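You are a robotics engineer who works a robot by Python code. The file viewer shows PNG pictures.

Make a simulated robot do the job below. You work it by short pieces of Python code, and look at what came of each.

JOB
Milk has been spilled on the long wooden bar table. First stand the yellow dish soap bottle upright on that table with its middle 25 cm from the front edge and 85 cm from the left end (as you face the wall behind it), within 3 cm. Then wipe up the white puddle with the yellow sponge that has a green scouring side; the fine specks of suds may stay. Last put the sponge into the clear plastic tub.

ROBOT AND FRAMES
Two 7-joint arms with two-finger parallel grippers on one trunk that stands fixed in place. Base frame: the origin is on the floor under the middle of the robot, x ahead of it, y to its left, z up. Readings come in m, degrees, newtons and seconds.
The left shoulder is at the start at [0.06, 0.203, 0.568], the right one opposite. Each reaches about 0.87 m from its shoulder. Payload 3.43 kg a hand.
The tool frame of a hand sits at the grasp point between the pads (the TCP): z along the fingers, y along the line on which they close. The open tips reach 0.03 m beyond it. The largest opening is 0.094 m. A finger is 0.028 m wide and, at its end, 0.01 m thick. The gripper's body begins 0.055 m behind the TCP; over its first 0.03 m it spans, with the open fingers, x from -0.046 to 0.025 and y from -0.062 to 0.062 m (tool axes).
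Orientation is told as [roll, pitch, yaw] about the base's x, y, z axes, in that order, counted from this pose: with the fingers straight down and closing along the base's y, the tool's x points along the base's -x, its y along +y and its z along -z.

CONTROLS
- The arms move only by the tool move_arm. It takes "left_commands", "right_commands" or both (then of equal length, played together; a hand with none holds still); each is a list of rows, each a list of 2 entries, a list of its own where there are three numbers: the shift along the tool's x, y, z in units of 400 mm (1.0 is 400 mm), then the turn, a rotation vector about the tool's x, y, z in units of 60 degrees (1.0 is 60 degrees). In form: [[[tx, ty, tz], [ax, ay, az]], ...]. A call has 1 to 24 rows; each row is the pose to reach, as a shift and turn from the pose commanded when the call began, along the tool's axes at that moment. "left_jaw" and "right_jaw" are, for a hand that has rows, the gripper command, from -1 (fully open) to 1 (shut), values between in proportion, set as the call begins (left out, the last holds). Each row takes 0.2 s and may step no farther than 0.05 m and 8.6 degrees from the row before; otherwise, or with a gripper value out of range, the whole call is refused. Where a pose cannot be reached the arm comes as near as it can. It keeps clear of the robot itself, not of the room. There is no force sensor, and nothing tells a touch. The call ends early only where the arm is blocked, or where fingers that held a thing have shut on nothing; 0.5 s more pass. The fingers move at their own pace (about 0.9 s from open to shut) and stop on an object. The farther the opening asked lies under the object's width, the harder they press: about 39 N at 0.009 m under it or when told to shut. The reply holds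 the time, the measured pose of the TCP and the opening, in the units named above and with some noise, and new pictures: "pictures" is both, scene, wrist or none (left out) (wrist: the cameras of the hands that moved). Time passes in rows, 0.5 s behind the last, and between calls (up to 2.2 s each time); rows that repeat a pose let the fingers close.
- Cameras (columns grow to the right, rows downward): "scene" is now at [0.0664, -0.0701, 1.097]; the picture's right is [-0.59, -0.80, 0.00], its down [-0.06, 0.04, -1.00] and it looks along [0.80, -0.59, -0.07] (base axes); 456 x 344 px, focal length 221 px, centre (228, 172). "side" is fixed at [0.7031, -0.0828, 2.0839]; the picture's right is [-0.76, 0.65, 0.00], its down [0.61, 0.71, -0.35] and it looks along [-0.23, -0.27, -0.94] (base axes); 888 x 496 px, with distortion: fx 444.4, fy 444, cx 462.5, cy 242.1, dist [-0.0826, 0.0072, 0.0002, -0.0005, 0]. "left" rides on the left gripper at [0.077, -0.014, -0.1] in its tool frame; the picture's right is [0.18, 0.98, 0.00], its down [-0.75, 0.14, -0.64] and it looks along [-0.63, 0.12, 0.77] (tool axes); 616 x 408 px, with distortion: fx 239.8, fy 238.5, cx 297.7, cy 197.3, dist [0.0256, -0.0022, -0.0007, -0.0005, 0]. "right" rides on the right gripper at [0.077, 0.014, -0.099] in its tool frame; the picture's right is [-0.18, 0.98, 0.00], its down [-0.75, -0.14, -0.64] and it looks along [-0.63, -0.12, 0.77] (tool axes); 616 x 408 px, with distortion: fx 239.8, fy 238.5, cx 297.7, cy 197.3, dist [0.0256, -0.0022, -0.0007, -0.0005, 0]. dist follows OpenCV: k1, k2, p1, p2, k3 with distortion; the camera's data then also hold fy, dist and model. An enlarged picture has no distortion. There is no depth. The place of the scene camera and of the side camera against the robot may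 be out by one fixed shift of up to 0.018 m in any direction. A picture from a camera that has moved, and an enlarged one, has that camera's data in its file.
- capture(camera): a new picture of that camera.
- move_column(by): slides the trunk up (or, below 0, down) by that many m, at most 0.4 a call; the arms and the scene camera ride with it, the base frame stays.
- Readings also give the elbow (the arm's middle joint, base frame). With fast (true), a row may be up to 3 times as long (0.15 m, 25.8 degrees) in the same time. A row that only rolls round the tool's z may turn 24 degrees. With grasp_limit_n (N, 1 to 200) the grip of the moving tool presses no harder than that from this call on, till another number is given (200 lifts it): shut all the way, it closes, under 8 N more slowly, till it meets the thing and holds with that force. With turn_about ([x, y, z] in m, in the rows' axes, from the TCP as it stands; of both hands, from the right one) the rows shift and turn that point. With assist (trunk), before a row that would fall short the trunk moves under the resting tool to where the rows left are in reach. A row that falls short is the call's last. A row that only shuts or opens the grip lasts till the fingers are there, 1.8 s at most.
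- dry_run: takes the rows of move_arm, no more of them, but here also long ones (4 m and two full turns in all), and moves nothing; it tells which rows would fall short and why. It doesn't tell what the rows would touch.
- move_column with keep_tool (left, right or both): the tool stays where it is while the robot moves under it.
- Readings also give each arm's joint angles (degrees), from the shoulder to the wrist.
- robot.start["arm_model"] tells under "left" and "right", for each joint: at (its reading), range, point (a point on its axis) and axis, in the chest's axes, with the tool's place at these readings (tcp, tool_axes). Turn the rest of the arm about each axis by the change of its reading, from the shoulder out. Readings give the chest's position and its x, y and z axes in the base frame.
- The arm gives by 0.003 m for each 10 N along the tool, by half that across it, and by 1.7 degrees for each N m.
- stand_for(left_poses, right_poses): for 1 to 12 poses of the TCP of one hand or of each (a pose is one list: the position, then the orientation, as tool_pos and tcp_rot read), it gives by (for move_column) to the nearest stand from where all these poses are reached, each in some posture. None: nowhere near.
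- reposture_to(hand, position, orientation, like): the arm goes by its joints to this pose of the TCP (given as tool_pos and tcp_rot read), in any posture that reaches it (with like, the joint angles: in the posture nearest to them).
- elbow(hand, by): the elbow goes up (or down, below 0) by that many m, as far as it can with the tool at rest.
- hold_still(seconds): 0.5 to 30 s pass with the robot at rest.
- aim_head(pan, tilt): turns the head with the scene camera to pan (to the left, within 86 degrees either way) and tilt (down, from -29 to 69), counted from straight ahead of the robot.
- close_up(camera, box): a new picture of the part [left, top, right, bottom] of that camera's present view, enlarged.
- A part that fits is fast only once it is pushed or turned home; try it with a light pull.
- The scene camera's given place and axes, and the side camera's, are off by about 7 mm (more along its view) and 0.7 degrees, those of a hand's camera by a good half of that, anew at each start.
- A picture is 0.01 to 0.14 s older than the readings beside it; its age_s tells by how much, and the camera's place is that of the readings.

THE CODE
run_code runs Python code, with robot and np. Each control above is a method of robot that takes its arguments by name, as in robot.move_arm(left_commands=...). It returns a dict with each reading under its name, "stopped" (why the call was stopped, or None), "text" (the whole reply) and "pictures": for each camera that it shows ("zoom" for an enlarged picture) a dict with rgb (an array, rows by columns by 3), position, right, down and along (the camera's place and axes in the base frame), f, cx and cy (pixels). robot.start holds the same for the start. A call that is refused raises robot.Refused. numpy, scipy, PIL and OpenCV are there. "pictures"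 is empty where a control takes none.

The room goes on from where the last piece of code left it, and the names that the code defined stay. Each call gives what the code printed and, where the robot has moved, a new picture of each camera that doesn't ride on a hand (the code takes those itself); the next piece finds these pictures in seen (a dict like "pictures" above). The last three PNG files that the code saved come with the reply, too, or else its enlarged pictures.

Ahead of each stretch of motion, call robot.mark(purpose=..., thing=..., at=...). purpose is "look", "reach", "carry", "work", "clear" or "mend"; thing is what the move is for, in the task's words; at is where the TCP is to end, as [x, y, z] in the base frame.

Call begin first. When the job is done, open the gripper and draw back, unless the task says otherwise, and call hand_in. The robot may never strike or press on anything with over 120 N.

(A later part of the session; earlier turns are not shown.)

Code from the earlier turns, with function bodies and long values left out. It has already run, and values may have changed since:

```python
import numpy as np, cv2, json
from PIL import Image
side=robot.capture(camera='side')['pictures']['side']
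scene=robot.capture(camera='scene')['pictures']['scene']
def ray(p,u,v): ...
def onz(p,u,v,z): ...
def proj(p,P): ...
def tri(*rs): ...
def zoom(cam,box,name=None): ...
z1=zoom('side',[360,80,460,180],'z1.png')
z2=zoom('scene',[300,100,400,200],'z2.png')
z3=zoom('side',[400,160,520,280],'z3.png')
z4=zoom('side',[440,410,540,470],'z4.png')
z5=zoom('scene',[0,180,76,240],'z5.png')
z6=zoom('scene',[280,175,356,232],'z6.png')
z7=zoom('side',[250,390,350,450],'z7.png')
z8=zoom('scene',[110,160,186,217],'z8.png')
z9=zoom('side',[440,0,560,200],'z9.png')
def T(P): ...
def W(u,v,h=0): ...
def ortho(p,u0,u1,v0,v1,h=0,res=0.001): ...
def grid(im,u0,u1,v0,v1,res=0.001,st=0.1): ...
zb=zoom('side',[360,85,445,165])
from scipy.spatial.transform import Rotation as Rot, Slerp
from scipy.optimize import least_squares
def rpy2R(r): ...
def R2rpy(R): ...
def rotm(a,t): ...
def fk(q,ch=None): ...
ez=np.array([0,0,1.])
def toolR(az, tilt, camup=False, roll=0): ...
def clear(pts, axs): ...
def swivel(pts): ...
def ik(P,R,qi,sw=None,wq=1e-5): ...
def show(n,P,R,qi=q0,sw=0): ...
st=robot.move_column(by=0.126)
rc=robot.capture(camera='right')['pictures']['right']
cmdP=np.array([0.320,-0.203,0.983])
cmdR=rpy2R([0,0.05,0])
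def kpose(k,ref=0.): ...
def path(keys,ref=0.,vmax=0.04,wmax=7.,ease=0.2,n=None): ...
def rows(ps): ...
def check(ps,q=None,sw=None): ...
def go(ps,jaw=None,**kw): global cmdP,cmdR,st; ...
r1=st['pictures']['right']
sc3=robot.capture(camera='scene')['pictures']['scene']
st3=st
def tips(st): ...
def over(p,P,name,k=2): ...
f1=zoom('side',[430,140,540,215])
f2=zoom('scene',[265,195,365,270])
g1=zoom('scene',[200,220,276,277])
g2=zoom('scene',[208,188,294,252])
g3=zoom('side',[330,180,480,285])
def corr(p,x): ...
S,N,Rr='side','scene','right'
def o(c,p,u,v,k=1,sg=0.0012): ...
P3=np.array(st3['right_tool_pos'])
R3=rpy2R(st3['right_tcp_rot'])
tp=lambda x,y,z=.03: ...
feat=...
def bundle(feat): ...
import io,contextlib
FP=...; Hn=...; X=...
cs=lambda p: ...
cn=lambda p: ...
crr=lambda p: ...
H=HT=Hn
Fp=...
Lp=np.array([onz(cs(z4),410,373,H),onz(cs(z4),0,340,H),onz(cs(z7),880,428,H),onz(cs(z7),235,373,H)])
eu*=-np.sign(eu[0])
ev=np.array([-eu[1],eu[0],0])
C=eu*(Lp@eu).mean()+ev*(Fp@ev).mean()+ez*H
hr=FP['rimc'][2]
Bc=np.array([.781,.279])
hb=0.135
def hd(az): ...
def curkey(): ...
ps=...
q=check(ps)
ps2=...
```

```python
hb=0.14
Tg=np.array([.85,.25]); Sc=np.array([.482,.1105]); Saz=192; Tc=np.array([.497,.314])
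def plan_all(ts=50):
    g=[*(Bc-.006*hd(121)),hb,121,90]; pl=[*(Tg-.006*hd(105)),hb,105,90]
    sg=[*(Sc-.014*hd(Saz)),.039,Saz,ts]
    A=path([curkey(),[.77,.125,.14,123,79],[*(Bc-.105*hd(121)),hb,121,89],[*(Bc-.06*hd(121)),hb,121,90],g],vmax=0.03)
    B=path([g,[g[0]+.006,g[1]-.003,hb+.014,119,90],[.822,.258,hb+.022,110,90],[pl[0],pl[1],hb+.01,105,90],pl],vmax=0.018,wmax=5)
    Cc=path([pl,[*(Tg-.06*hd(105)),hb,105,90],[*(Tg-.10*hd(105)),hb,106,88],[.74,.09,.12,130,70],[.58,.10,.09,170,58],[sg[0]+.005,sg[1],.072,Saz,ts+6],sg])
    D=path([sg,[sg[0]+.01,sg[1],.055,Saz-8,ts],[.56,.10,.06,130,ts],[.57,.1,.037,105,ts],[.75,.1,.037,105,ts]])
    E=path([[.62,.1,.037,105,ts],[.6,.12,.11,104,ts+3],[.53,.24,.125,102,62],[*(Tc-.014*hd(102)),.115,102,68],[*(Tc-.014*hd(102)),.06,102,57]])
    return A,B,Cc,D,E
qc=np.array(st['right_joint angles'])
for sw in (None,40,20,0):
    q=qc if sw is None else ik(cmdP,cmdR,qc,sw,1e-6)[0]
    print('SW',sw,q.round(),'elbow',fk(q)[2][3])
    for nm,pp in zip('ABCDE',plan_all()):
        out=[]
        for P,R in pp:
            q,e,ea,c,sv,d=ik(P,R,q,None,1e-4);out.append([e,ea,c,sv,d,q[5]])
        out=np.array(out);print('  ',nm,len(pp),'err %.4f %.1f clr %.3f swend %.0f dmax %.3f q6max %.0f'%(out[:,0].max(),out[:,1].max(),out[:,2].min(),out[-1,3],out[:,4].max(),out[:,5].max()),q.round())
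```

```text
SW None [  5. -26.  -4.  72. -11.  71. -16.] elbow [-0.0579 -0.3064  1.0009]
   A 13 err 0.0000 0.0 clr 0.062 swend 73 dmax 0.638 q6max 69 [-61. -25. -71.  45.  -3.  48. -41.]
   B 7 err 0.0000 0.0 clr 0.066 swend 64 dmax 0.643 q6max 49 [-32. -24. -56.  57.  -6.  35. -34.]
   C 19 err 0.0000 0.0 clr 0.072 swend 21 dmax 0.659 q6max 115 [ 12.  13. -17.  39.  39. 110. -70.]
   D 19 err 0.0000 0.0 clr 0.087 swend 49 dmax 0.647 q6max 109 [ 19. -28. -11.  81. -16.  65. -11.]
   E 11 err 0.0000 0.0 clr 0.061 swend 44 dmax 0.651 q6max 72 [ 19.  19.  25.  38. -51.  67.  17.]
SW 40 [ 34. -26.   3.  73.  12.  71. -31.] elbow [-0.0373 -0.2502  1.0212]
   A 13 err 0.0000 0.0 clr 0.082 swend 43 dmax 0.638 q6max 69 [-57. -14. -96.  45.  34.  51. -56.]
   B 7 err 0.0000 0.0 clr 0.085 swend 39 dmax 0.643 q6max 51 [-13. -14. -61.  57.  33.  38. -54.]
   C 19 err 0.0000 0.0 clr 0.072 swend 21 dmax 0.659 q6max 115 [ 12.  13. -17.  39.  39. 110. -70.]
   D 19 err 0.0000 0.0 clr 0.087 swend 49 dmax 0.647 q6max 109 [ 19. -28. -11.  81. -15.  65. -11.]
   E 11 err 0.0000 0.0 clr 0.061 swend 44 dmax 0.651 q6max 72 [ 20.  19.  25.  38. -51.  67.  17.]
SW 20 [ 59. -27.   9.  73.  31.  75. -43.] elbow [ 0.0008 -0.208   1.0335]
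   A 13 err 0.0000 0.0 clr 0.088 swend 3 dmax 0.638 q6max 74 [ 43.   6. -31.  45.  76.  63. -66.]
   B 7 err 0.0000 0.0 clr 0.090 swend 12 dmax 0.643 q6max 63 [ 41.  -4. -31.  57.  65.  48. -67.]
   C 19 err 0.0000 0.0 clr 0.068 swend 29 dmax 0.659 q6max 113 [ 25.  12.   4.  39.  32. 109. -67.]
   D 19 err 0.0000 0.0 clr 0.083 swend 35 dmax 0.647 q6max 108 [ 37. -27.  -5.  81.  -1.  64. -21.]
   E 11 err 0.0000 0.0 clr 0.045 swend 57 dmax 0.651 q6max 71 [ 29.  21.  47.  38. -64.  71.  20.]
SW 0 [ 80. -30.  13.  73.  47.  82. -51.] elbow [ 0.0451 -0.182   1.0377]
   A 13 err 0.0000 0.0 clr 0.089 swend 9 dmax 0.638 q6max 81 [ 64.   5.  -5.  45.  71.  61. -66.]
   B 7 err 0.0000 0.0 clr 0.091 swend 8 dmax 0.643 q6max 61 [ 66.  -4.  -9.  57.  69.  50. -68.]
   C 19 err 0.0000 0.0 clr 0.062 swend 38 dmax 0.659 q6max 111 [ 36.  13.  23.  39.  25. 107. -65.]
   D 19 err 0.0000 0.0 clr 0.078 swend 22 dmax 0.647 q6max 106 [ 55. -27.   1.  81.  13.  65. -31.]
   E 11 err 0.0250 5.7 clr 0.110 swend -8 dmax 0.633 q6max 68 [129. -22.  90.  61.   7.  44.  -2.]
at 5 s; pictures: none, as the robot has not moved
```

```python
A,B,Cc,D,E=plan_all()
robot.mark(purpose='reach',thing='yellow dish soap bottle',at=A[-1][0].round(3).tolist())
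st=robot.elbow(hand='right',by=0.02); print(st['text'])
Pm=np.array(st['right_tool_pos']); print(Pm-cmdP)
if np.linalg.norm(Pm-cmdP)<0.006 and not st['stopped']:
    q=check(A)
    go(A[:9],pictures='wrist')
    r2=st['pictures']['right']; over(crr(r2),[W(*Bc,h) for h in (.08,.11,.14,.17)],'r.png',2)
```

```text
time: 6.5
left_tool_pos: [0.4257, 0.2024, 0.976]
left_tcp_rot: [0.0, 0.1, 0.0]
left_opening: 0.094
left_joint angles: [-25.1, 12.7, -0.4, 59.4, -20.1, 115.3, 17.2]
left_elbow: [0.1583, 0.2708, 1.0188]
right_tool_pos: [0.315, -0.452, 1.1064]
right_tcp_rot: [0.4, -57.8, -8.6]
right_opening: 0.094
right_joint angles: [27.1, -26.0, 1.5, 72.5, 6.2, 70.9, -26.6]
right_elbow: [-0.0432, -0.2628, 1.0191]
trunk travel left (down, up): [-0.249, 0.001]
chest position: [0.0006, -0.0005, 0.6919]
chest axes: [[1.0, 0.0, -0.0013], [0.0, 1.0, 0.0003], [0.0013, -0.0003, 1.0]]
head pan, tilt: [-36.5, 4.0]
[-0.0009  0.002   0.002 ]
0 [0.657 0.07  0.11 ] [ 26 -26  -1  73   8  69 -29] e 0.000 0.0 arm 0.219 sw 47 d 0.574 | tip 0.083 body 0.116 cam 0.080
1 [0.679 0.077 0.119] [ 24 -27  -6  72  10  67 -32] e 0.000 0.0 arm 0.216 sw 50 d 0.576 | tip 0.093 body 0.121 cam 0.078
2 [0.705 0.088 0.128] [ 21 -27 -11  71  13  64 -35] e 0.000 0.0 arm 0.209 sw 52 d 0.580 | tip 0.104 body 0.125 cam 0.074
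3 [0.73  0.1   0.135] [ 17 -26 -17  70  16  62 -39] e 0.000 0.0 arm 0.200 sw 53 d 0.584 | tip 0.112 body 0.128 cam 0.065
4 [0.755 0.115 0.139] [ 13 -26 -24  68  19  60 -43] e 0.000 0.0 arm 0.188 sw 54 d 0.588 | tip 0.119 body 0.128 cam 0.057
5 [0.779 0.131 0.14 ] [  7 -25 -31  67  23  57 -47] e 0.000 0.0 arm 0.172 sw 54 d 0.592 | tip 0.121 body 0.125 cam 0.049
6 [0.803 0.147 0.14 ] [  1 -24 -38  64  26  56 -51] e 0.000 0.0 arm 0.155 sw 54 d 0.598 | tip 0.123 body 0.121 cam 0.042
7 [0.825 0.167 0.14 ] [ -7 -23 -47  61  29  55 -55] e 0.000 0.0 arm 0.138 sw 54 d 0.606 | tip 0.124 body 0.118 cam 0.035
8 [0.835 0.193 0.14 ] [-17 -21 -58  56  31  54 -57] e 0.000 0.0 arm 0.120 sw 53 d 0.617 | tip 0.126 body 0.116 cam 0.031
9 [0.819 0.217 0.14 ] [-24 -19 -64  54  33  52 -58] e 0.000 0.0 arm 0.109 sw 50 d 0.620 | tip 0.126 body 0.115 cam 0.029
10 [0.804 0.242 0.14 ] [-35 -17 -73  51  32  50 -57] e 0.000 0.0 arm 0.098 sw 48 d 0.627 | tip 0.126 body 0.115 cam 0.029
11 [0.791 0.263 0.14 ] [-49 -16 -83  47  29  50 -54] e 0.000 0.0 arm 0.086 sw 49 d 0.634 | tip 0.126 body 0.115 cam 0.029
12 [0.784 0.274 0.14 ] [-57 -17 -89  45  25  49 -53] e 0.000 0.0 arm 0.078 sw 50 d 0.638 | tip 0.126 body 0.115 cam 0.029
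stopped None | T [0.8353 0.1921 0.141 ] err [-0.0009 -0.      0.001 ] rot err [-0.04  0.17  0.3 ] open 0.094
 q [-15.4, -20.1, -58.7, 55.3, 34.6, 55.7, -58.2] arm clr 0.124 sw 50 chest [0.0009, -0.0011, 0.6929] t 8.7
at 9 s; pictures: scene, side, r.png
```

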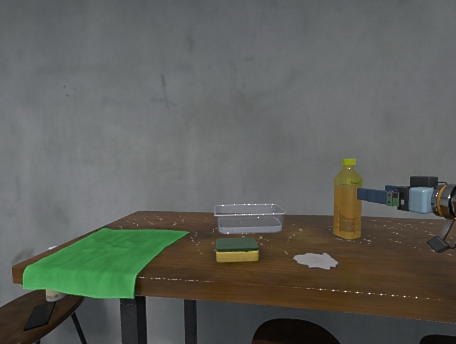

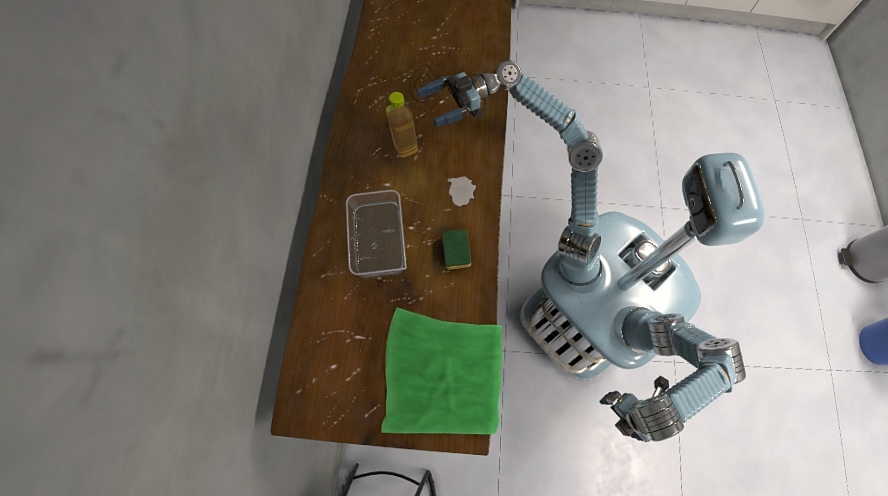

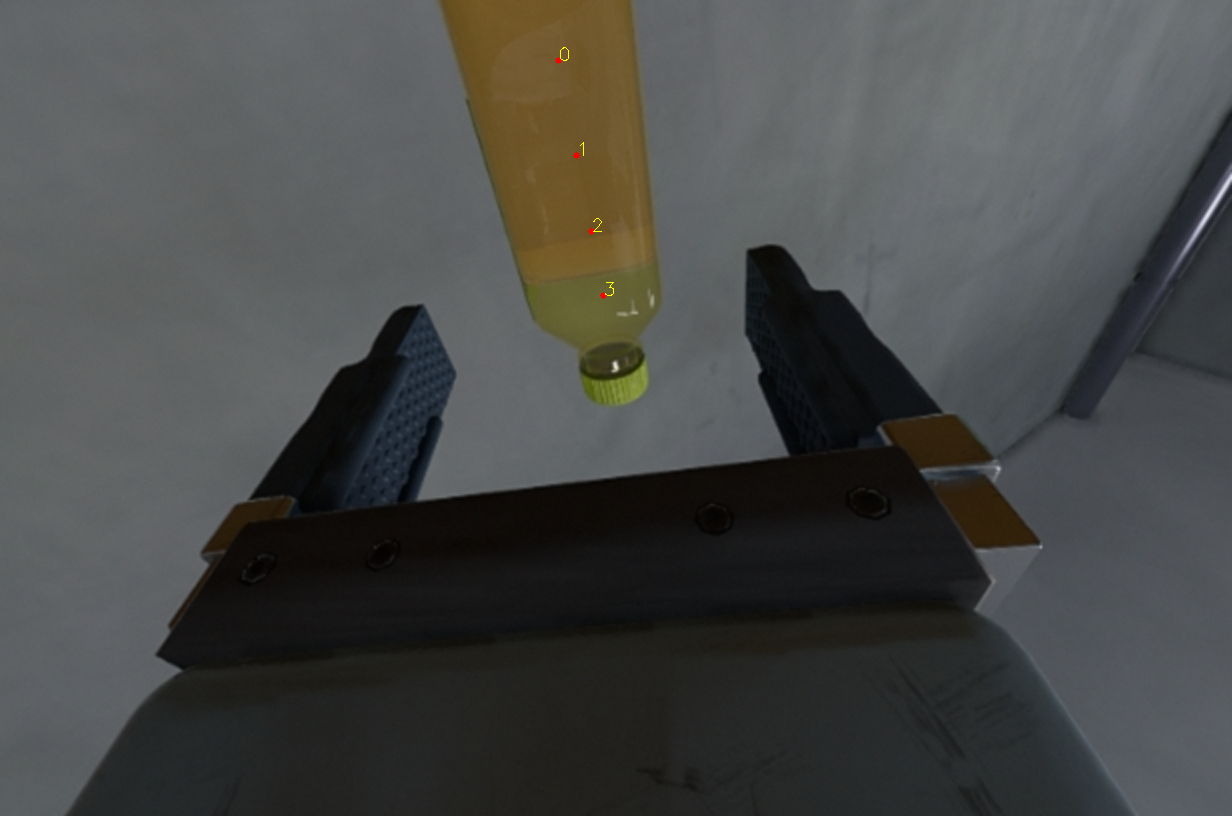

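```python
Bc=np.array([.7825,.2798])
g=[*(Bc-.006*hd(121)),hb,121,90]
ps=path([curkey(),g],vmax=0.028)
robot.mark(purpose='reach',thing='yellow dish soap bottle',at=ps[-1][0].round(3).tolist())
go(ps)
if not st['stopped'] and np.linalg.norm(np.array(st['right_tool_pos'])-cmdP)<0.005:
    go([ps[-1]],jaw=1,grasp_limit_n=22,pictures='wrist')
    over(st['pictures']['right'],None,'r.png',2)
over(zoom('side',[360,60,520,170]),None,'a.png',1); over(zoom('scene',[310,150,456,300]),None,'b.png',2)
```

```text
stopped None | T [0.7871 0.2739 0.1396] err [-0.0016 -0.0005 -0.0004] rot err [0.31 0.25 0.2 ] open 0.094
 q [-59.2, -15.6, -94.4, 42.9, 29.5, 51.2, -53.8] arm clr 0.079 sw 47 chest [0.0012, -0.0012, 0.6929] t 10.2
stopped None | T [0.7872 0.2732 0.1396] err [-0.0021 -0.0001 -0.0004] rot err [ 0.07 -0.08 -0.5 ] open 0.0629
 q [-56.8, -15.3, -92.7, 44.3, 30.6, 50.1, -54.6] arm clr 0.080 sw 46 chest [0.0011, -0.001, 0.693] t 12.2
at 12 s; pictures: scene, side, r.png, a.png, b.png
```

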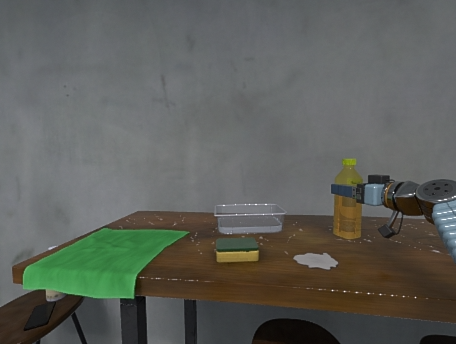

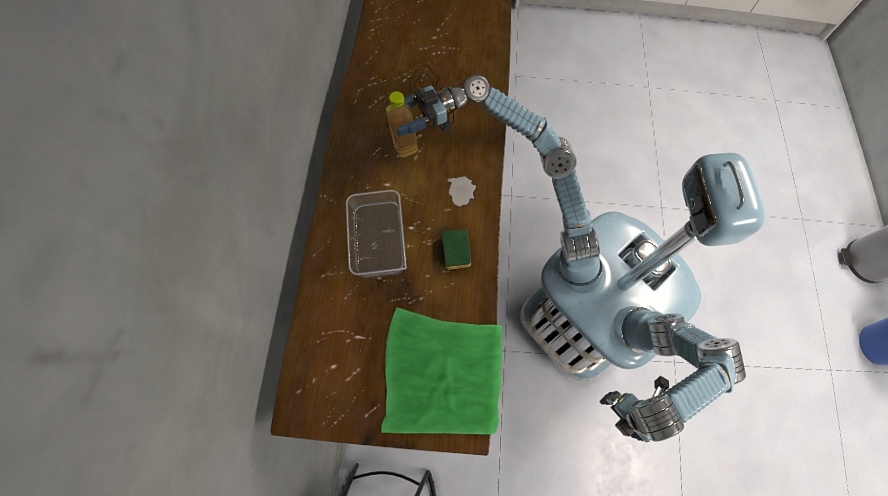

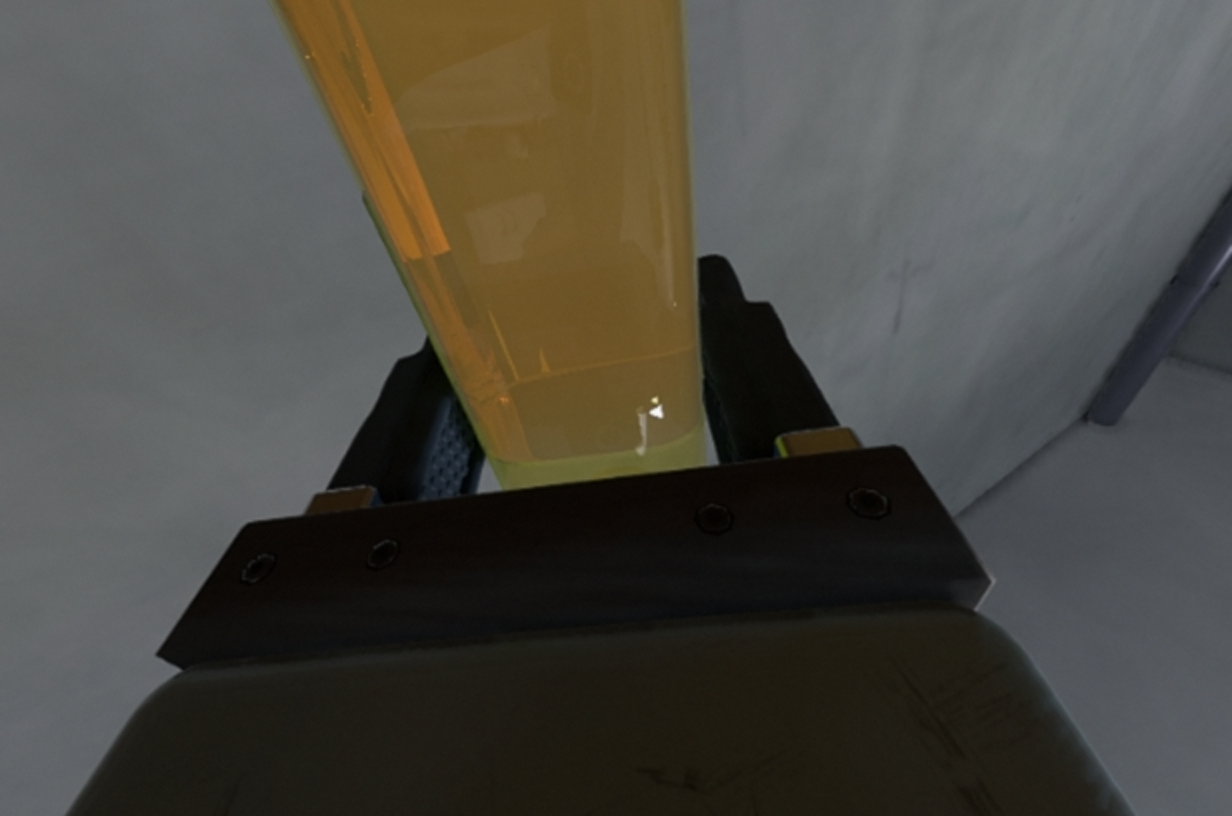

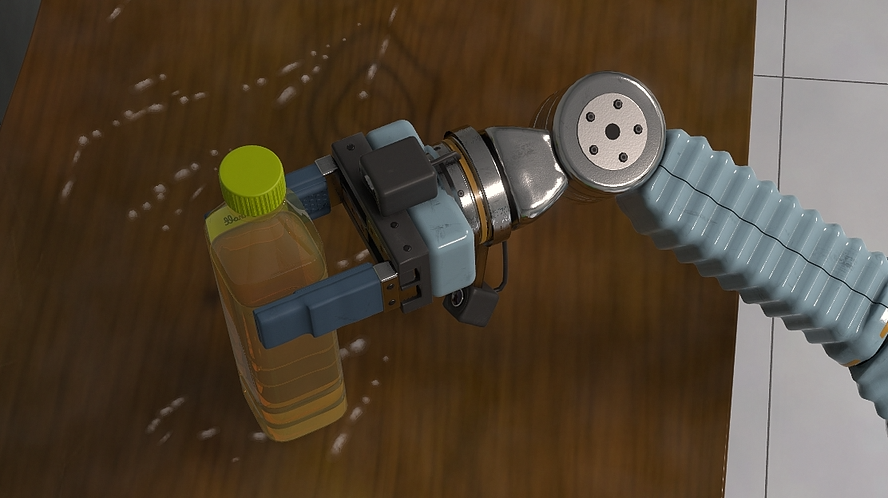

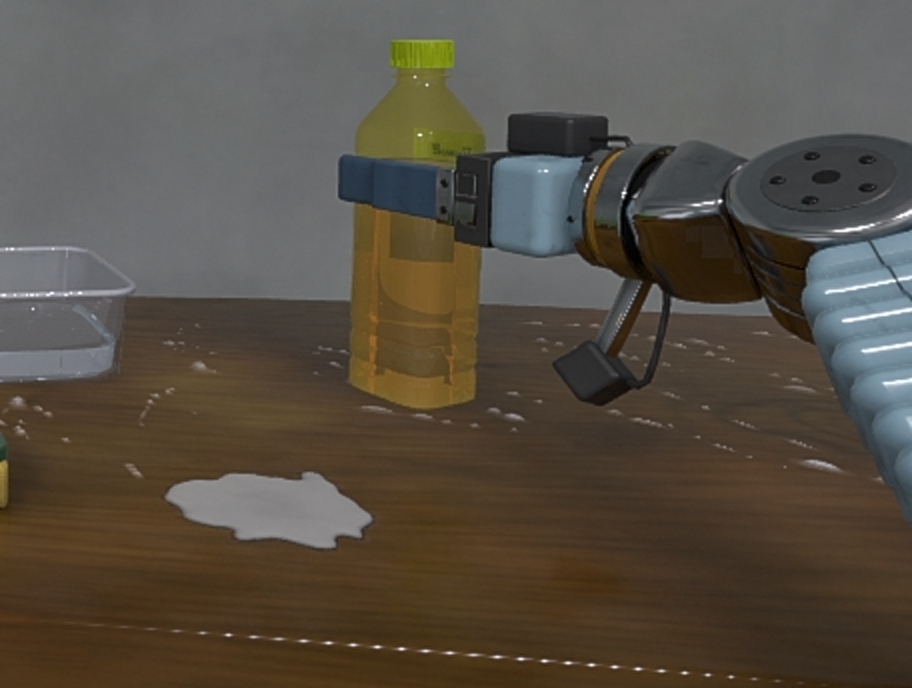

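```python
pl=[*(Tg-.007*hd(105)),hb-0.0005,105,90]
B=path([g,[g[0]+.004,g[1]-.002,hb+.016,119.5,90],[.822,.258,hb+.026,110,90],[pl[0],pl[1],hb+.013,105,90],pl],vmax=0.015,wmax=4)
q=check(B); d=robot.dry_run(right_commands=rows(B))['text'];print(d)
if d.startswith('every'):
    robot.mark(purpose='carry',thing='yellow dish soap bottle',at=B[-1][0].round(3).tolist())
    go(B)
    h1=zoom('side',[370,65,470,165]);h2=zoom('scene',[320,150,440,260])
    Pb=[W(*Tg,0.224)]+[W(*(Tg+a*.03*hd(105)+b*.03*hd(15)),0) for a in (-1,1) for b in (-1,1)]
    over(cs(h1),Pb,'a.png',1); over(cn(h2),Pb,'b.png',2)
```

```text
0 [0.786 0.274 0.146] [-61 -15 -96  42  28  51 -53] e 0.000 0.0 arm 0.080 sw 47 d 0.643 | tip 0.132 body 0.121 cam 0.035
1 [0.79  0.272 0.157] [-65 -15 -99  38  26  52 -50] e 0.000 0.0 arm 0.085 sw 47 d 0.648 | tip 0.143 body 0.132 cam 0.046
2 [0.802 0.267 0.163] [-58 -13 -96  40  28  50 -49] e 0.000 0.0 arm 0.097 sw 43 d 0.645 | tip 0.149 body 0.138 cam 0.052
3 [0.814 0.262 0.165] [-48 -11 -92  43  32  48 -50] e 0.000 0.0 arm 0.108 sw 38 d 0.641 | tip 0.151 body 0.140 cam 0.055
4 [0.827 0.256 0.166] [-37 -10 -84  45  34  46 -51] e 0.000 0.0 arm 0.116 sw 35 d 0.637 | tip 0.152 body 0.141 cam 0.055
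5 [0.839 0.25  0.163] [-27 -11 -75  48  33  44 -51] e 0.000 0.0 arm 0.120 sw 36 d 0.633 | tip 0.149 body 0.138 cam 0.052
6 [0.85  0.244 0.157] [-19 -12 -67  52  31  41 -51] e 0.000 0.0 arm 0.121 sw 38 d 0.626 | tip 0.143 body 0.132 cam 0.046
7 [0.852 0.243 0.146] [-16 -14 -62  56  30  39 -52] e 0.000 0.0 arm 0.115 sw 40 d 0.618 | tip 0.132 body 0.121 cam 0.035
8 [0.852 0.243 0.139] [-15 -15 -60  58  29  37 -53] e 0.000 0.0 arm 0.112 sw 41 d 0.613 | tip 0.125 body 0.115 cam 0.029
every row is in reach
stopped None | T [0.8538 0.2437 0.1403] err [-0.0011 -0.0017  0.0008] rot err [0.33 0.22 0.  ] open 0.0629
 q [-8.9, -12.6, -60.5, 56.8, 38.4, 40.1, -56.4] arm clr 0.116 sw 35 chest [0.0012, -0.0014, 0.6929] t 14.4
at 14 s; pictures: scene, side, a.png, b.png
```

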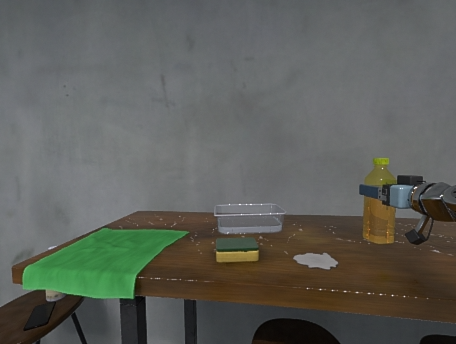

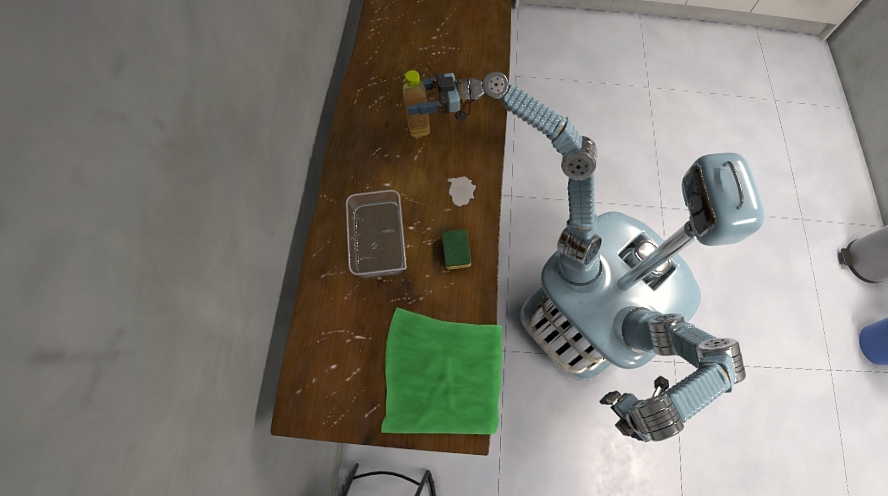

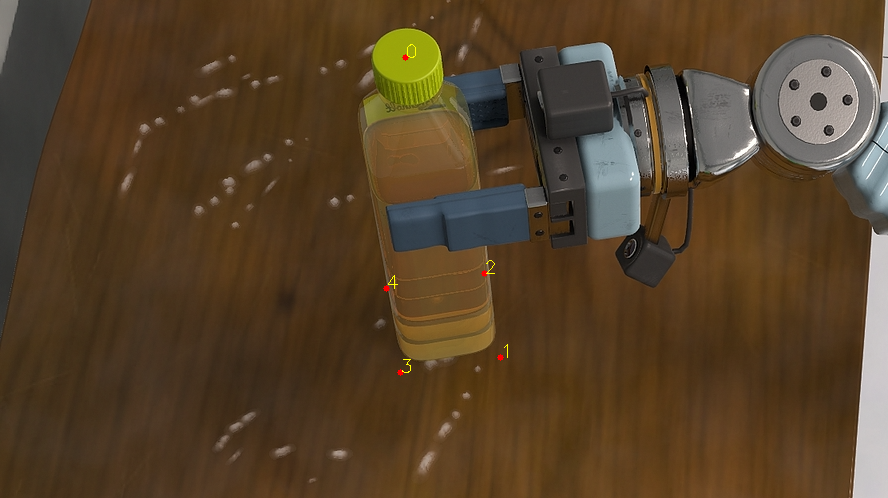

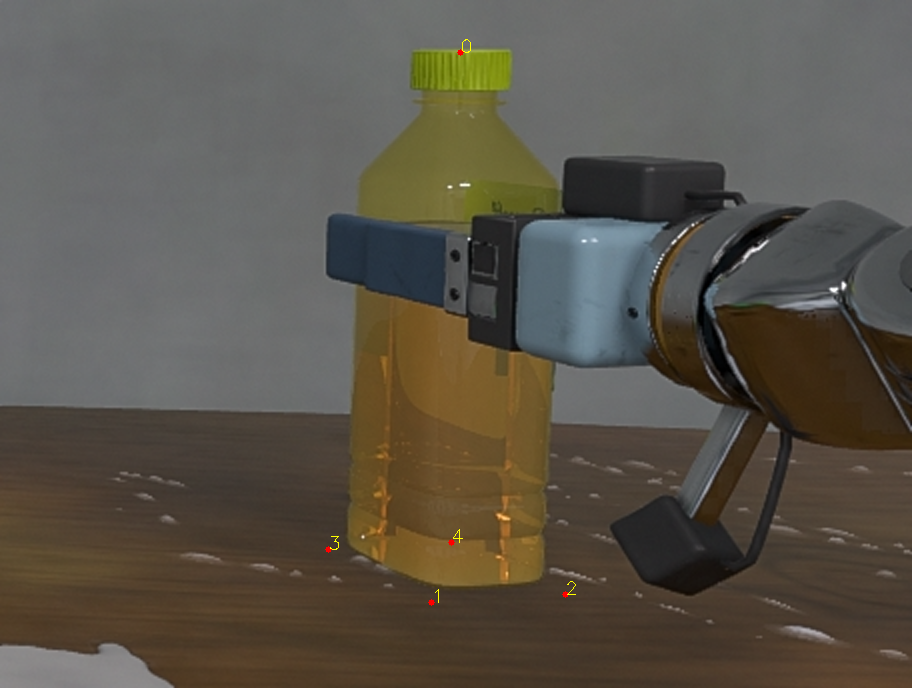

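```python
ts=50
sg=[*(Sc-.011*hd(Saz)),.0375,Saz,ts]
pre=[*(Sc-.045*hd(Saz)+[0,-.004]),.066,Saz-4,ts+4]
Cc=path([pl,[*(Tg-.06*hd(105)),hb,105,90],[*(Tg-.105*hd(105)),hb,106,88],[.745,.085,.12,130,70],[.60,.105,.088,167,58],pre],vmax=.036)
q=check(Cc); print(robot.dry_run(right_commands=rows(Cc))['text'])
for P,R in Cc[:9]:
    d=np.array([T(P+R@np.array([0,y,.03]))[:2]-Tg for y in (-.057,-.047,.047,.057)])
    l=np.abs(np.stack([d@hd(105),d@hd(15)],1))-.032
    print(np.round(np.linalg.norm(np.maximum(l,0),axis=1).min(),3),end=' ')
print()
C2=path([pre,sg],vmax=.018); _=check(C2,q); print(robot.dry_run(right_commands=rows(Cc+C2))['text'])
```

```text
0 [0.856 0.228 0.14 ] [ -4 -16 -53  60  35  38 -56] e 0.000 0.0 arm 0.119 sw 39 d 0.607 | tip 0.126 body 0.115 cam 0.029
1 [0.863 0.2   0.14 ] [  2 -20 -45  65  32  38 -55] e 0.000 0.0 arm 0.129 sw 44 d 0.596 | tip 0.126 body 0.115 cam 0.029
2 [0.873 0.167 0.14 ] [  8 -25 -40  68  29  40 -54] e 0.000 0.0 arm 0.143 sw 48 d 0.588 | tip 0.126 body 0.116 cam 0.031
3 [0.872 0.135 0.139] [ 12 -27 -36  69  26  46 -51] e 0.000 0.0 arm 0.164 sw 51 d 0.586 | tip 0.123 body 0.118 cam 0.036
4 [0.845 0.114 0.136] [ 15 -29 -32  69  24  53 -49] e 0.000 0.0 arm 0.180 sw 53 d 0.584 | tip 0.117 body 0.118 cam 0.042
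5 [0.814 0.1   0.131] [ 17 -29 -28  70  23  59 -47] e 0.000 0.0 arm 0.190 sw 54 d 0.584 | tip 0.111 body 0.118 cam 0.050
6 [0.783 0.09  0.126] [ 17 -28 -25  69  21  64 -46] e 0.000 0.0 arm 0.196 sw 54 d 0.585 | tip 0.105 body 0.117 cam 0.057
7 [0.752 0.085 0.121] [ 16 -27 -23  68  21  69 -46] e 0.000 0.0 arm 0.196 sw 54 d 0.587 | tip 0.098 body 0.116 cam 0.061
8 [0.724 0.086 0.116] [ 14 -25 -22  67  22  73 -47] e 0.000 0.0 arm 0.191 sw 52 d 0.592 | tip 0.092 body 0.114 cam 0.059
9 [0.698 0.088 0.111] [ 12 -22 -23  64  23  78 -48] e 0.000 0.0 arm 0.184 sw 50 d 0.597 | tip 0.086 body 0.111 cam 0.057
10 [0.673 0.092 0.106] [  9 -18 -24  62  25  82 -50] e 0.000 0.0 arm 0.174 sw 47 d 0.604 | tip 0.080 body 0.108 cam 0.057
11 [0.649 0.096 0.1  ] [  7 -14 -26  59  27  87 -53] e 0.000 0.0 arm 0.163 sw 43 d 0.611 | tip 0.074 body 0.105 cam 0.056
12 [0.626 0.101 0.095] [  5 -10 -28  55  31  92 -56] e 0.000 0.0 arm 0.152 sw 38 d 0.619 | tip 0.067 body 0.101 cam 0.055
13 [0.602 0.105 0.089] [  5  -5 -30  51  36  97 -60] e 0.000 0.0 arm 0.140 sw 32 d 0.627 | tip 0.061 body 0.096 cam 0.054
14 [0.578 0.108 0.082] [  6   0 -31  47  40 102 -63] e 0.000 0.0 arm 0.127 sw 26 d 0.635 | tip 0.054 body 0.091 cam 0.051
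15 [0.555 0.111 0.075] [  8   6 -31  41  45 108 -65] e 0.000 0.0 arm 0.111 sw 20 d 0.643 | tip 0.047 body 0.086 cam 0.048
16 [0.536 0.114 0.069] [ 11  11 -30  36  49 112 -67] e 0.000 0.0 arm 0.094 sw 15 d 0.651 | tip 0.040 body 0.081 cam 0.044
17 [0.526 0.116 0.066] [ 12  14 -29  32  52 115 -67] e 0.000 0.0 arm 0.083 sw 13 d 0.655 | tip 0.037 body 0.078 cam 0.042
every row is in reach
0.015 0.015 0.028 0.053 0.062 0.063 0.066 0.084 0.105 
0 [0.52  0.115 0.061] [ 11  14 -29  34  50 114 -68] e 0.000 0.0 arm 0.084 sw 14 d 0.653 | tip 0.032 body 0.074 cam 0.039
1 [0.509 0.114 0.052] [  8  13 -29  36  47 113 -69] e 0.000 0.0 arm 0.085 sw 15 d 0.650 | tip 0.022 body 0.066 cam 0.033
2 [0.499 0.113 0.042] [  6  13 -29  39  44 111 -71] e 0.000 0.0 arm 0.084 sw 16 d 0.647 | tip 0.013 body 0.058 cam 0.028
3 [0.493 0.113 0.038] [  5  13 -28  40  43 111 -71] e 0.000 0.0 arm 0.084 sw 16 d 0.645 | tip 0.007 body 0.054 cam 0.024
every row is in reach
at 14 s; pictures: scene, side
```

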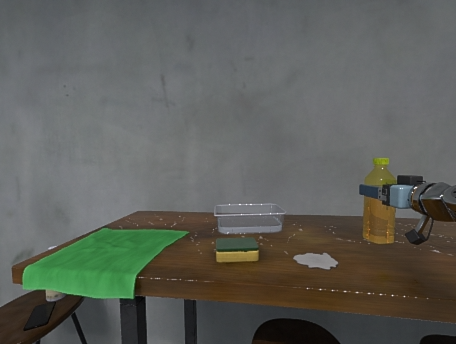

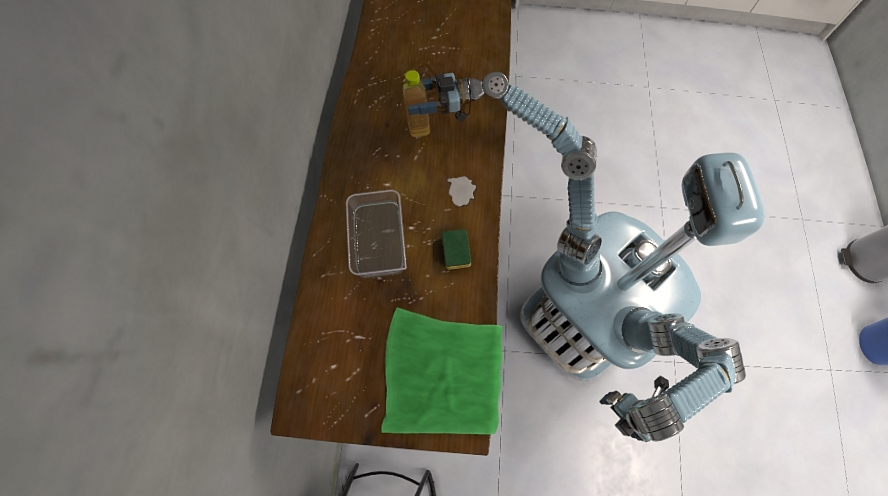

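```python
bk=[*(Tg-.09*hd(105)),hb,105,89]
robot.mark(purpose='clear',thing='yellow dish soap bottle',at=W(*bk[:3]).round(3).tolist())
go([(cmdP,cmdR)],jaw=-1)
if st['right_opening']>0.09:
    go(path([pl,bk],vmax=.036))
    pre=[*(Sc-.045*hd(Saz)+[0,-.005]),.066,Saz-7,ts+4]
    Cc=path([bk,[.75,.10,.12,128,71],[.60,.105,.088,165,58],pre],vmax=.036)
    q=check(Cc); d=robot.dry_run(right_commands=rows(Cc))['text'];print(d)
    cl=[]
    for P,R in Cc[:9]:
        dd=np.array([T(P+R@np.array([0,y,.03]))[:2]-Tg for y in (-.057,-.047,.047,.057)])
        l=np.abs(np.stack([dd@hd(105),dd@hd(15)],1))-.032
        cl.append(np.linalg.norm(np.maximum(l,0),axis=1).min())
    print(np.round(cl,3))
    if d.startswith('every') and not st['stopped'] and min(cl)>0.022:
        robot.mark(purpose='reach',thing='yellow sponge',at=W(*sg[:3]).round(3).tolist())
        go(Cc,pictures='wrist'); r3=st['pictures']['right']; st4=st
        SP=[W(*(Sc+a*.047*hd(12)+b*.032*hd(102)),h) for h in (0,.0325) for a in (-1,1) for b in (-1,1)]
        k1=zoom('side',[410,200,510,280]);k2=zoom('scene',[200,200,310,283])
        over(crr(r3),np.vstack([SP,tips(st)]),'r.png',2);over(cs(k1),tips(st),'a.png',1);over(cn(k2),tips(st),'b.png',3)
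```

```text
stopped None | T [0.8516 0.2432 0.1405] err [0.0001 0.0002 0.001 ] rot err [-0.03 -0.3   0.2 ] open 0.0938
 q [-8.9, -13.0, -59.8, 57.5, 38.4, 39.3, -56.9] arm clr 0.115 sw 35 chest [0.0011, -0.0011, 0.693] t 15.0
stopped None | T [0.8729 0.1618 0.1407] err [-0.0006  0.0012  0.0007] rot err [ 0.11 -0.35 -0.2 ] open 0.0938
 q [8.8, -25.5, -38.4, 68.9, 27.5, 39.8, -52.5] arm clr 0.148 sw 49 chest [0.0008, -0.001, 0.693] t 16.1
0 [0.861 0.154 0.138] [ 10 -26 -36  69  26  43 -51] e 0.000 0.0 arm 0.153 sw 50 d 0.585 | tip 0.123 body 0.116 cam 0.034
1 [0.838 0.138 0.135] [ 13 -27 -32  70  24  49 -49] e 0.000 0.0 arm 0.166 sw 51 d 0.584 | tip 0.117 body 0.116 cam 0.038
2 [0.81 0.12 0.13] [ 15 -27 -29  70  22  55 -47] e 0.000 0.0 arm 0.179 sw 52 d 0.584 | tip 0.111 body 0.116 cam 0.043
3 [0.783 0.107 0.126] [ 16 -27 -26  69  21  61 -46] e 0.000 0.0 arm 0.187 sw 53 d 0.585 | tip 0.105 body 0.116 cam 0.049
4 [0.755 0.1   0.121] [ 15 -26 -24  68  20  67 -45] e 0.000 0.0 arm 0.189 sw 53 d 0.588 | tip 0.098 body 0.115 cam 0.053
5 [0.728 0.1   0.116] [ 13 -24 -24  66  21  71 -46] e 0.000 0.0 arm 0.185 sw 51 d 0.593 | tip 0.092 body 0.113 cam 0.054
6 [0.703 0.101 0.111] [ 10 -21 -24  64  22  76 -48] e 0.000 0.0 arm 0.179 sw 50 d 0.599 | tip 0.086 body 0.110 cam 0.055
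7 [0.678 0.101 0.106] [  8 -18 -25  62  24  80 -49] e 0.000 0.0 arm 0.172 sw 47 d 0.605 | tip 0.080 body 0.108 cam 0.056
8 [0.653 0.102 0.101] [  6 -15 -26  59  26  85 -52] e 0.000 0.0 arm 0.163 sw 44 d 0.610 | tip 0.074 body 0.105 cam 0.056
9 [0.629 0.103 0.095] [  4 -11 -28  56  29  89 -55] e 0.000 0.0 arm 0.154 sw 40 d 0.617 | tip 0.068 body 0.101 cam 0.055
10 [0.605 0.105 0.089] [  3  -7 -29  53  32  94 -58] e 0.000 0.0 arm 0.144 sw 36 d 0.623 | tip 0.061 body 0.097 cam 0.054
11 [0.58  0.107 0.083] [  3  -2 -30  50  36  99 -61] e 0.000 0.0 arm 0.133 sw 30 d 0.629 | tip 0.055 body 0.092 cam 0.051
12 [0.556 0.11  0.076] [  5   3 -31  45  41 104 -64] e 0.000 0.0 arm 0.119 sw 24 d 0.637 | tip 0.047 body 0.086 cam 0.048
13 [0.536 0.113 0.069] [  7   8 -30  41  45 108 -66] e 0.000 0.0 arm 0.105 sw 19 d 0.644 | tip 0.041 body 0.081 cam 0.044
14 [0.526 0.115 0.066] [  8  11 -30  37  47 110 -67] e 0.000 0.0 arm 0.095 sw 16 d 0.649 | tip 0.037 body 0.078 cam 0.042
every row is in reach
[0.032 0.038 0.043 0.051 0.069 0.092 0.119 0.147 0.176]
stopped None | T [0.5254 0.1135 0.0678] err [-0.0005  0.0014  0.0018] rot err [-0.04 -0.04 -0.18] open 0.0938
 q [6.1, 10.6, -32.5, 37.2, 47.9, 110.8, -66.4] arm clr 0.098 sw 16 chest [0.0014, -0.0009, 0.6927] t 19.6
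at 20 s; pictures: scene, side, r.png, a.png, b.png
```

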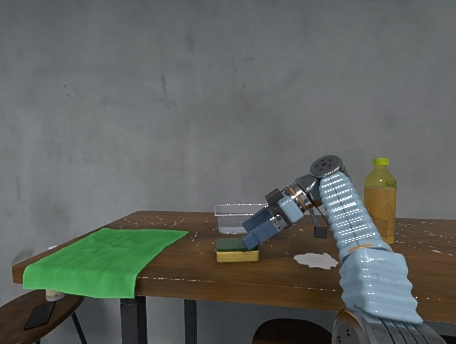

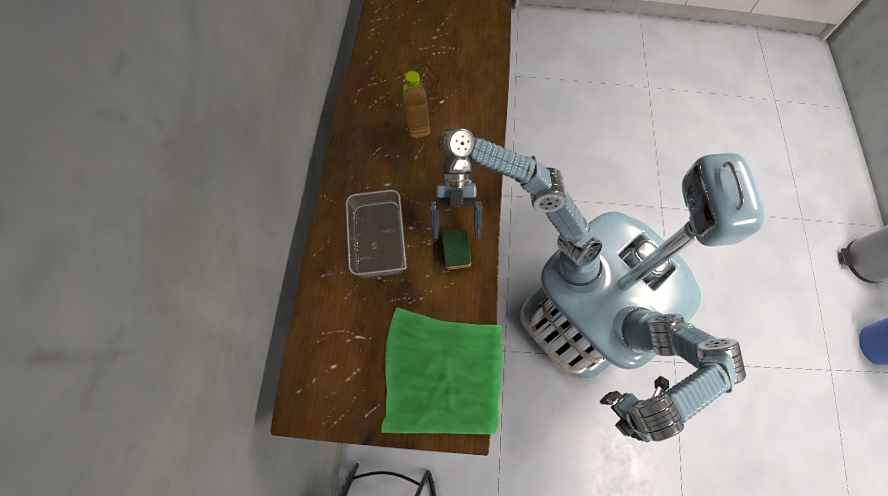

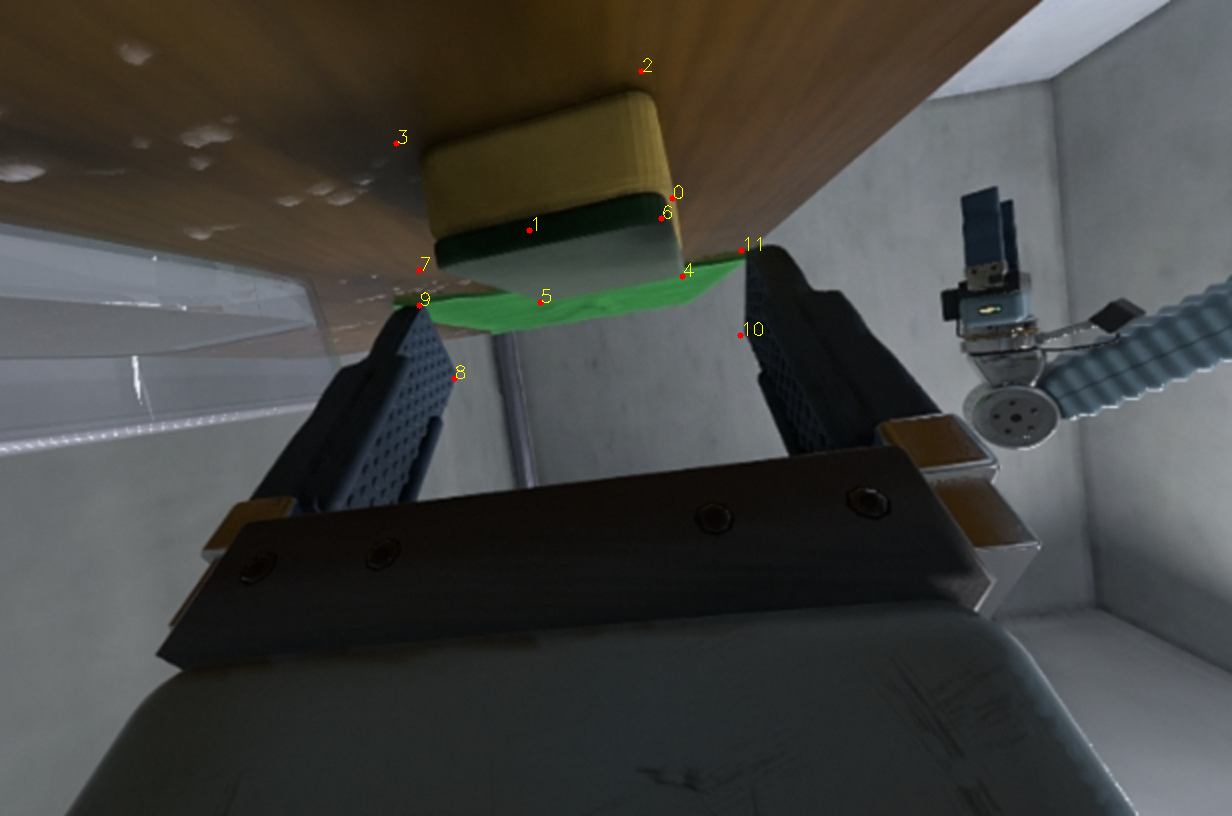

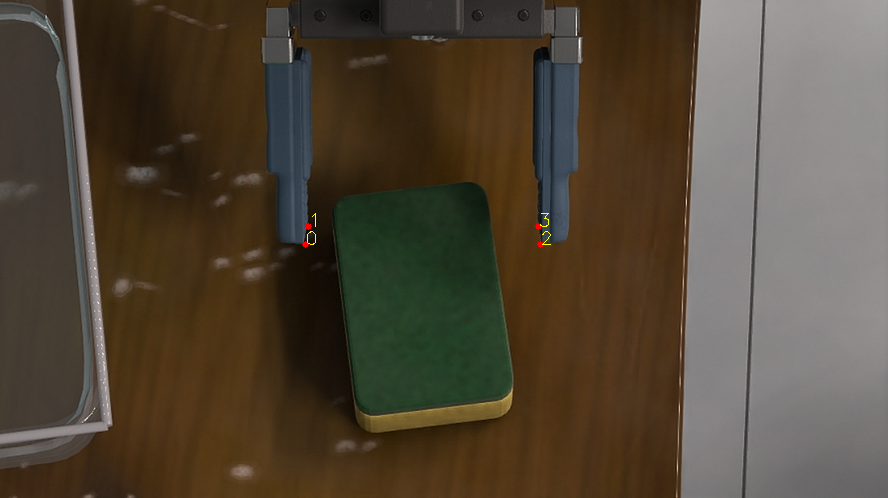

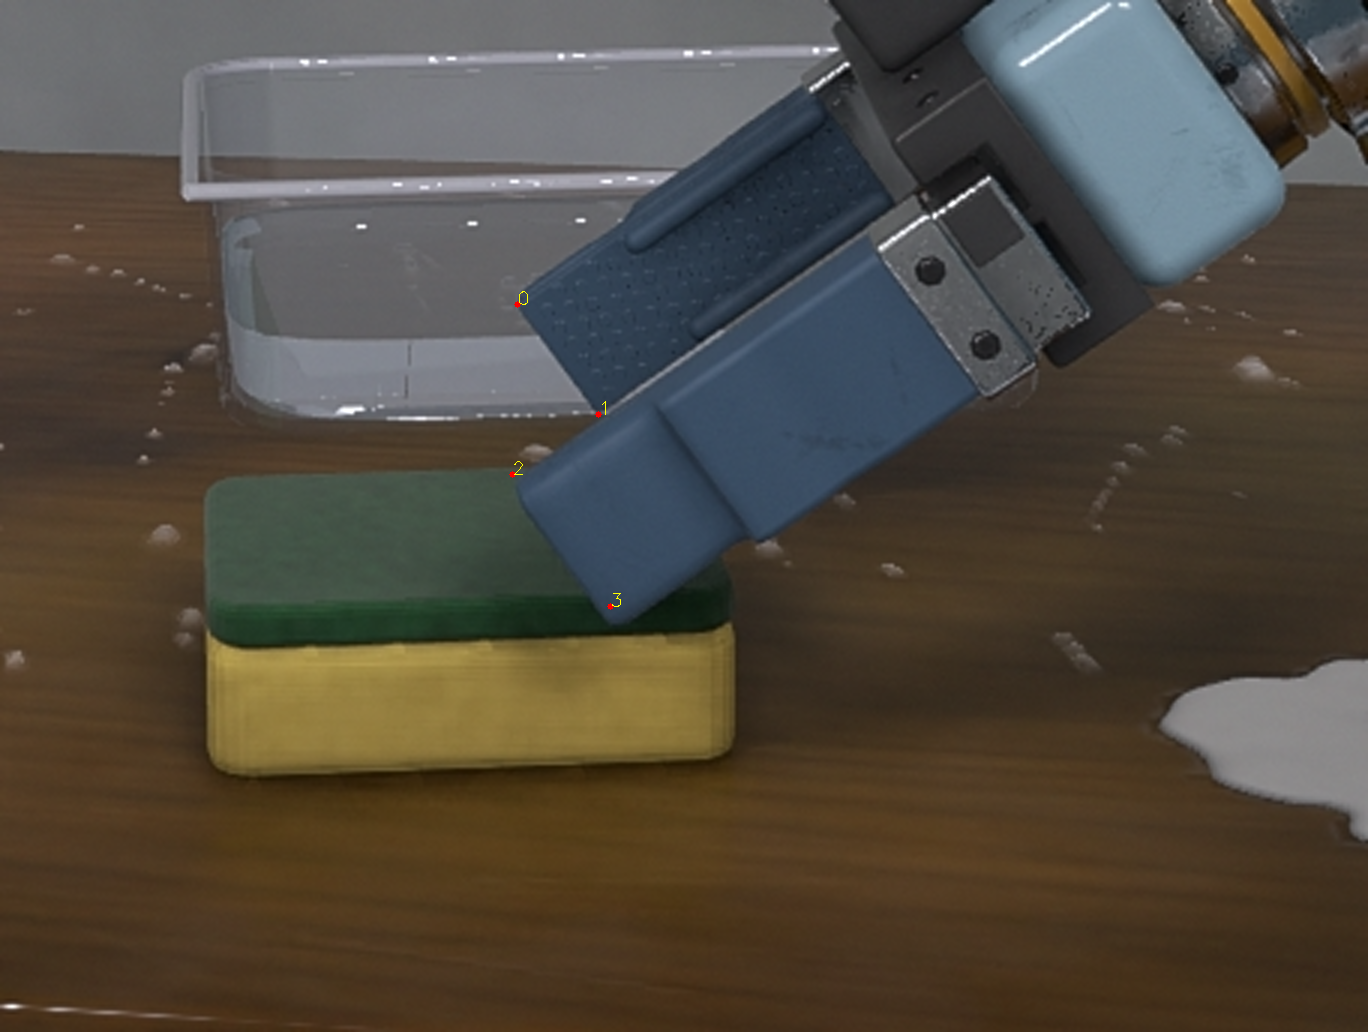

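```python
Sc=np.array([.4815,.110])
sg=[*(Sc-.012*hd(Saz)),.038,Saz,ts]
C2=path([pre,sg],vmax=.018)
robot.mark(purpose='reach',thing='yellow sponge',at=W(*sg[:3]).round(3).tolist())
go(C2)
if not st['stopped'] and np.linalg.norm(np.array(st['right_tool_pos'])-cmdP)<0.005:
    go([C2[-1]],jaw=1,grasp_limit_n=15,pictures='wrist'); stg=st; r4=st['pictures']['right']
    over(crr(r4),SP,'r.png',2)
k1=zoom('side',[410,200,510,280]);k2=zoom('scene',[200,200,340,305])
over(cs(k1),None,'a.png',1);over(cn(k2),None,'b.png',3)
```

```text
stopped None | T [0.4927 0.1113 0.0393] err [-0.0005  0.0012  0.0013] rot err [ 0.24 -0.    0.16] open 0.0938
 q [2.9, 12.9, -30.8, 39.9, 43.6, 111.4, -71.4] arm clr 0.086 sw 15 chest [0.0019, -0.001, 0.6927] t 20.8
stopped None | T [0.494  0.1103 0.0414] err [-0.0021  0.001   0.0034] rot err [ 0.22 -0.22  0.33] open 0.0378
 q [2.9, 12.7, -30.6, 40.1, 43.5, 111.2, -71.5] arm clr 0.087 sw 16 chest [0.0016, -0.0009, 0.6927] t 24.7
at 25 s; pictures: scene, side, r.png, a.png, b.png
```

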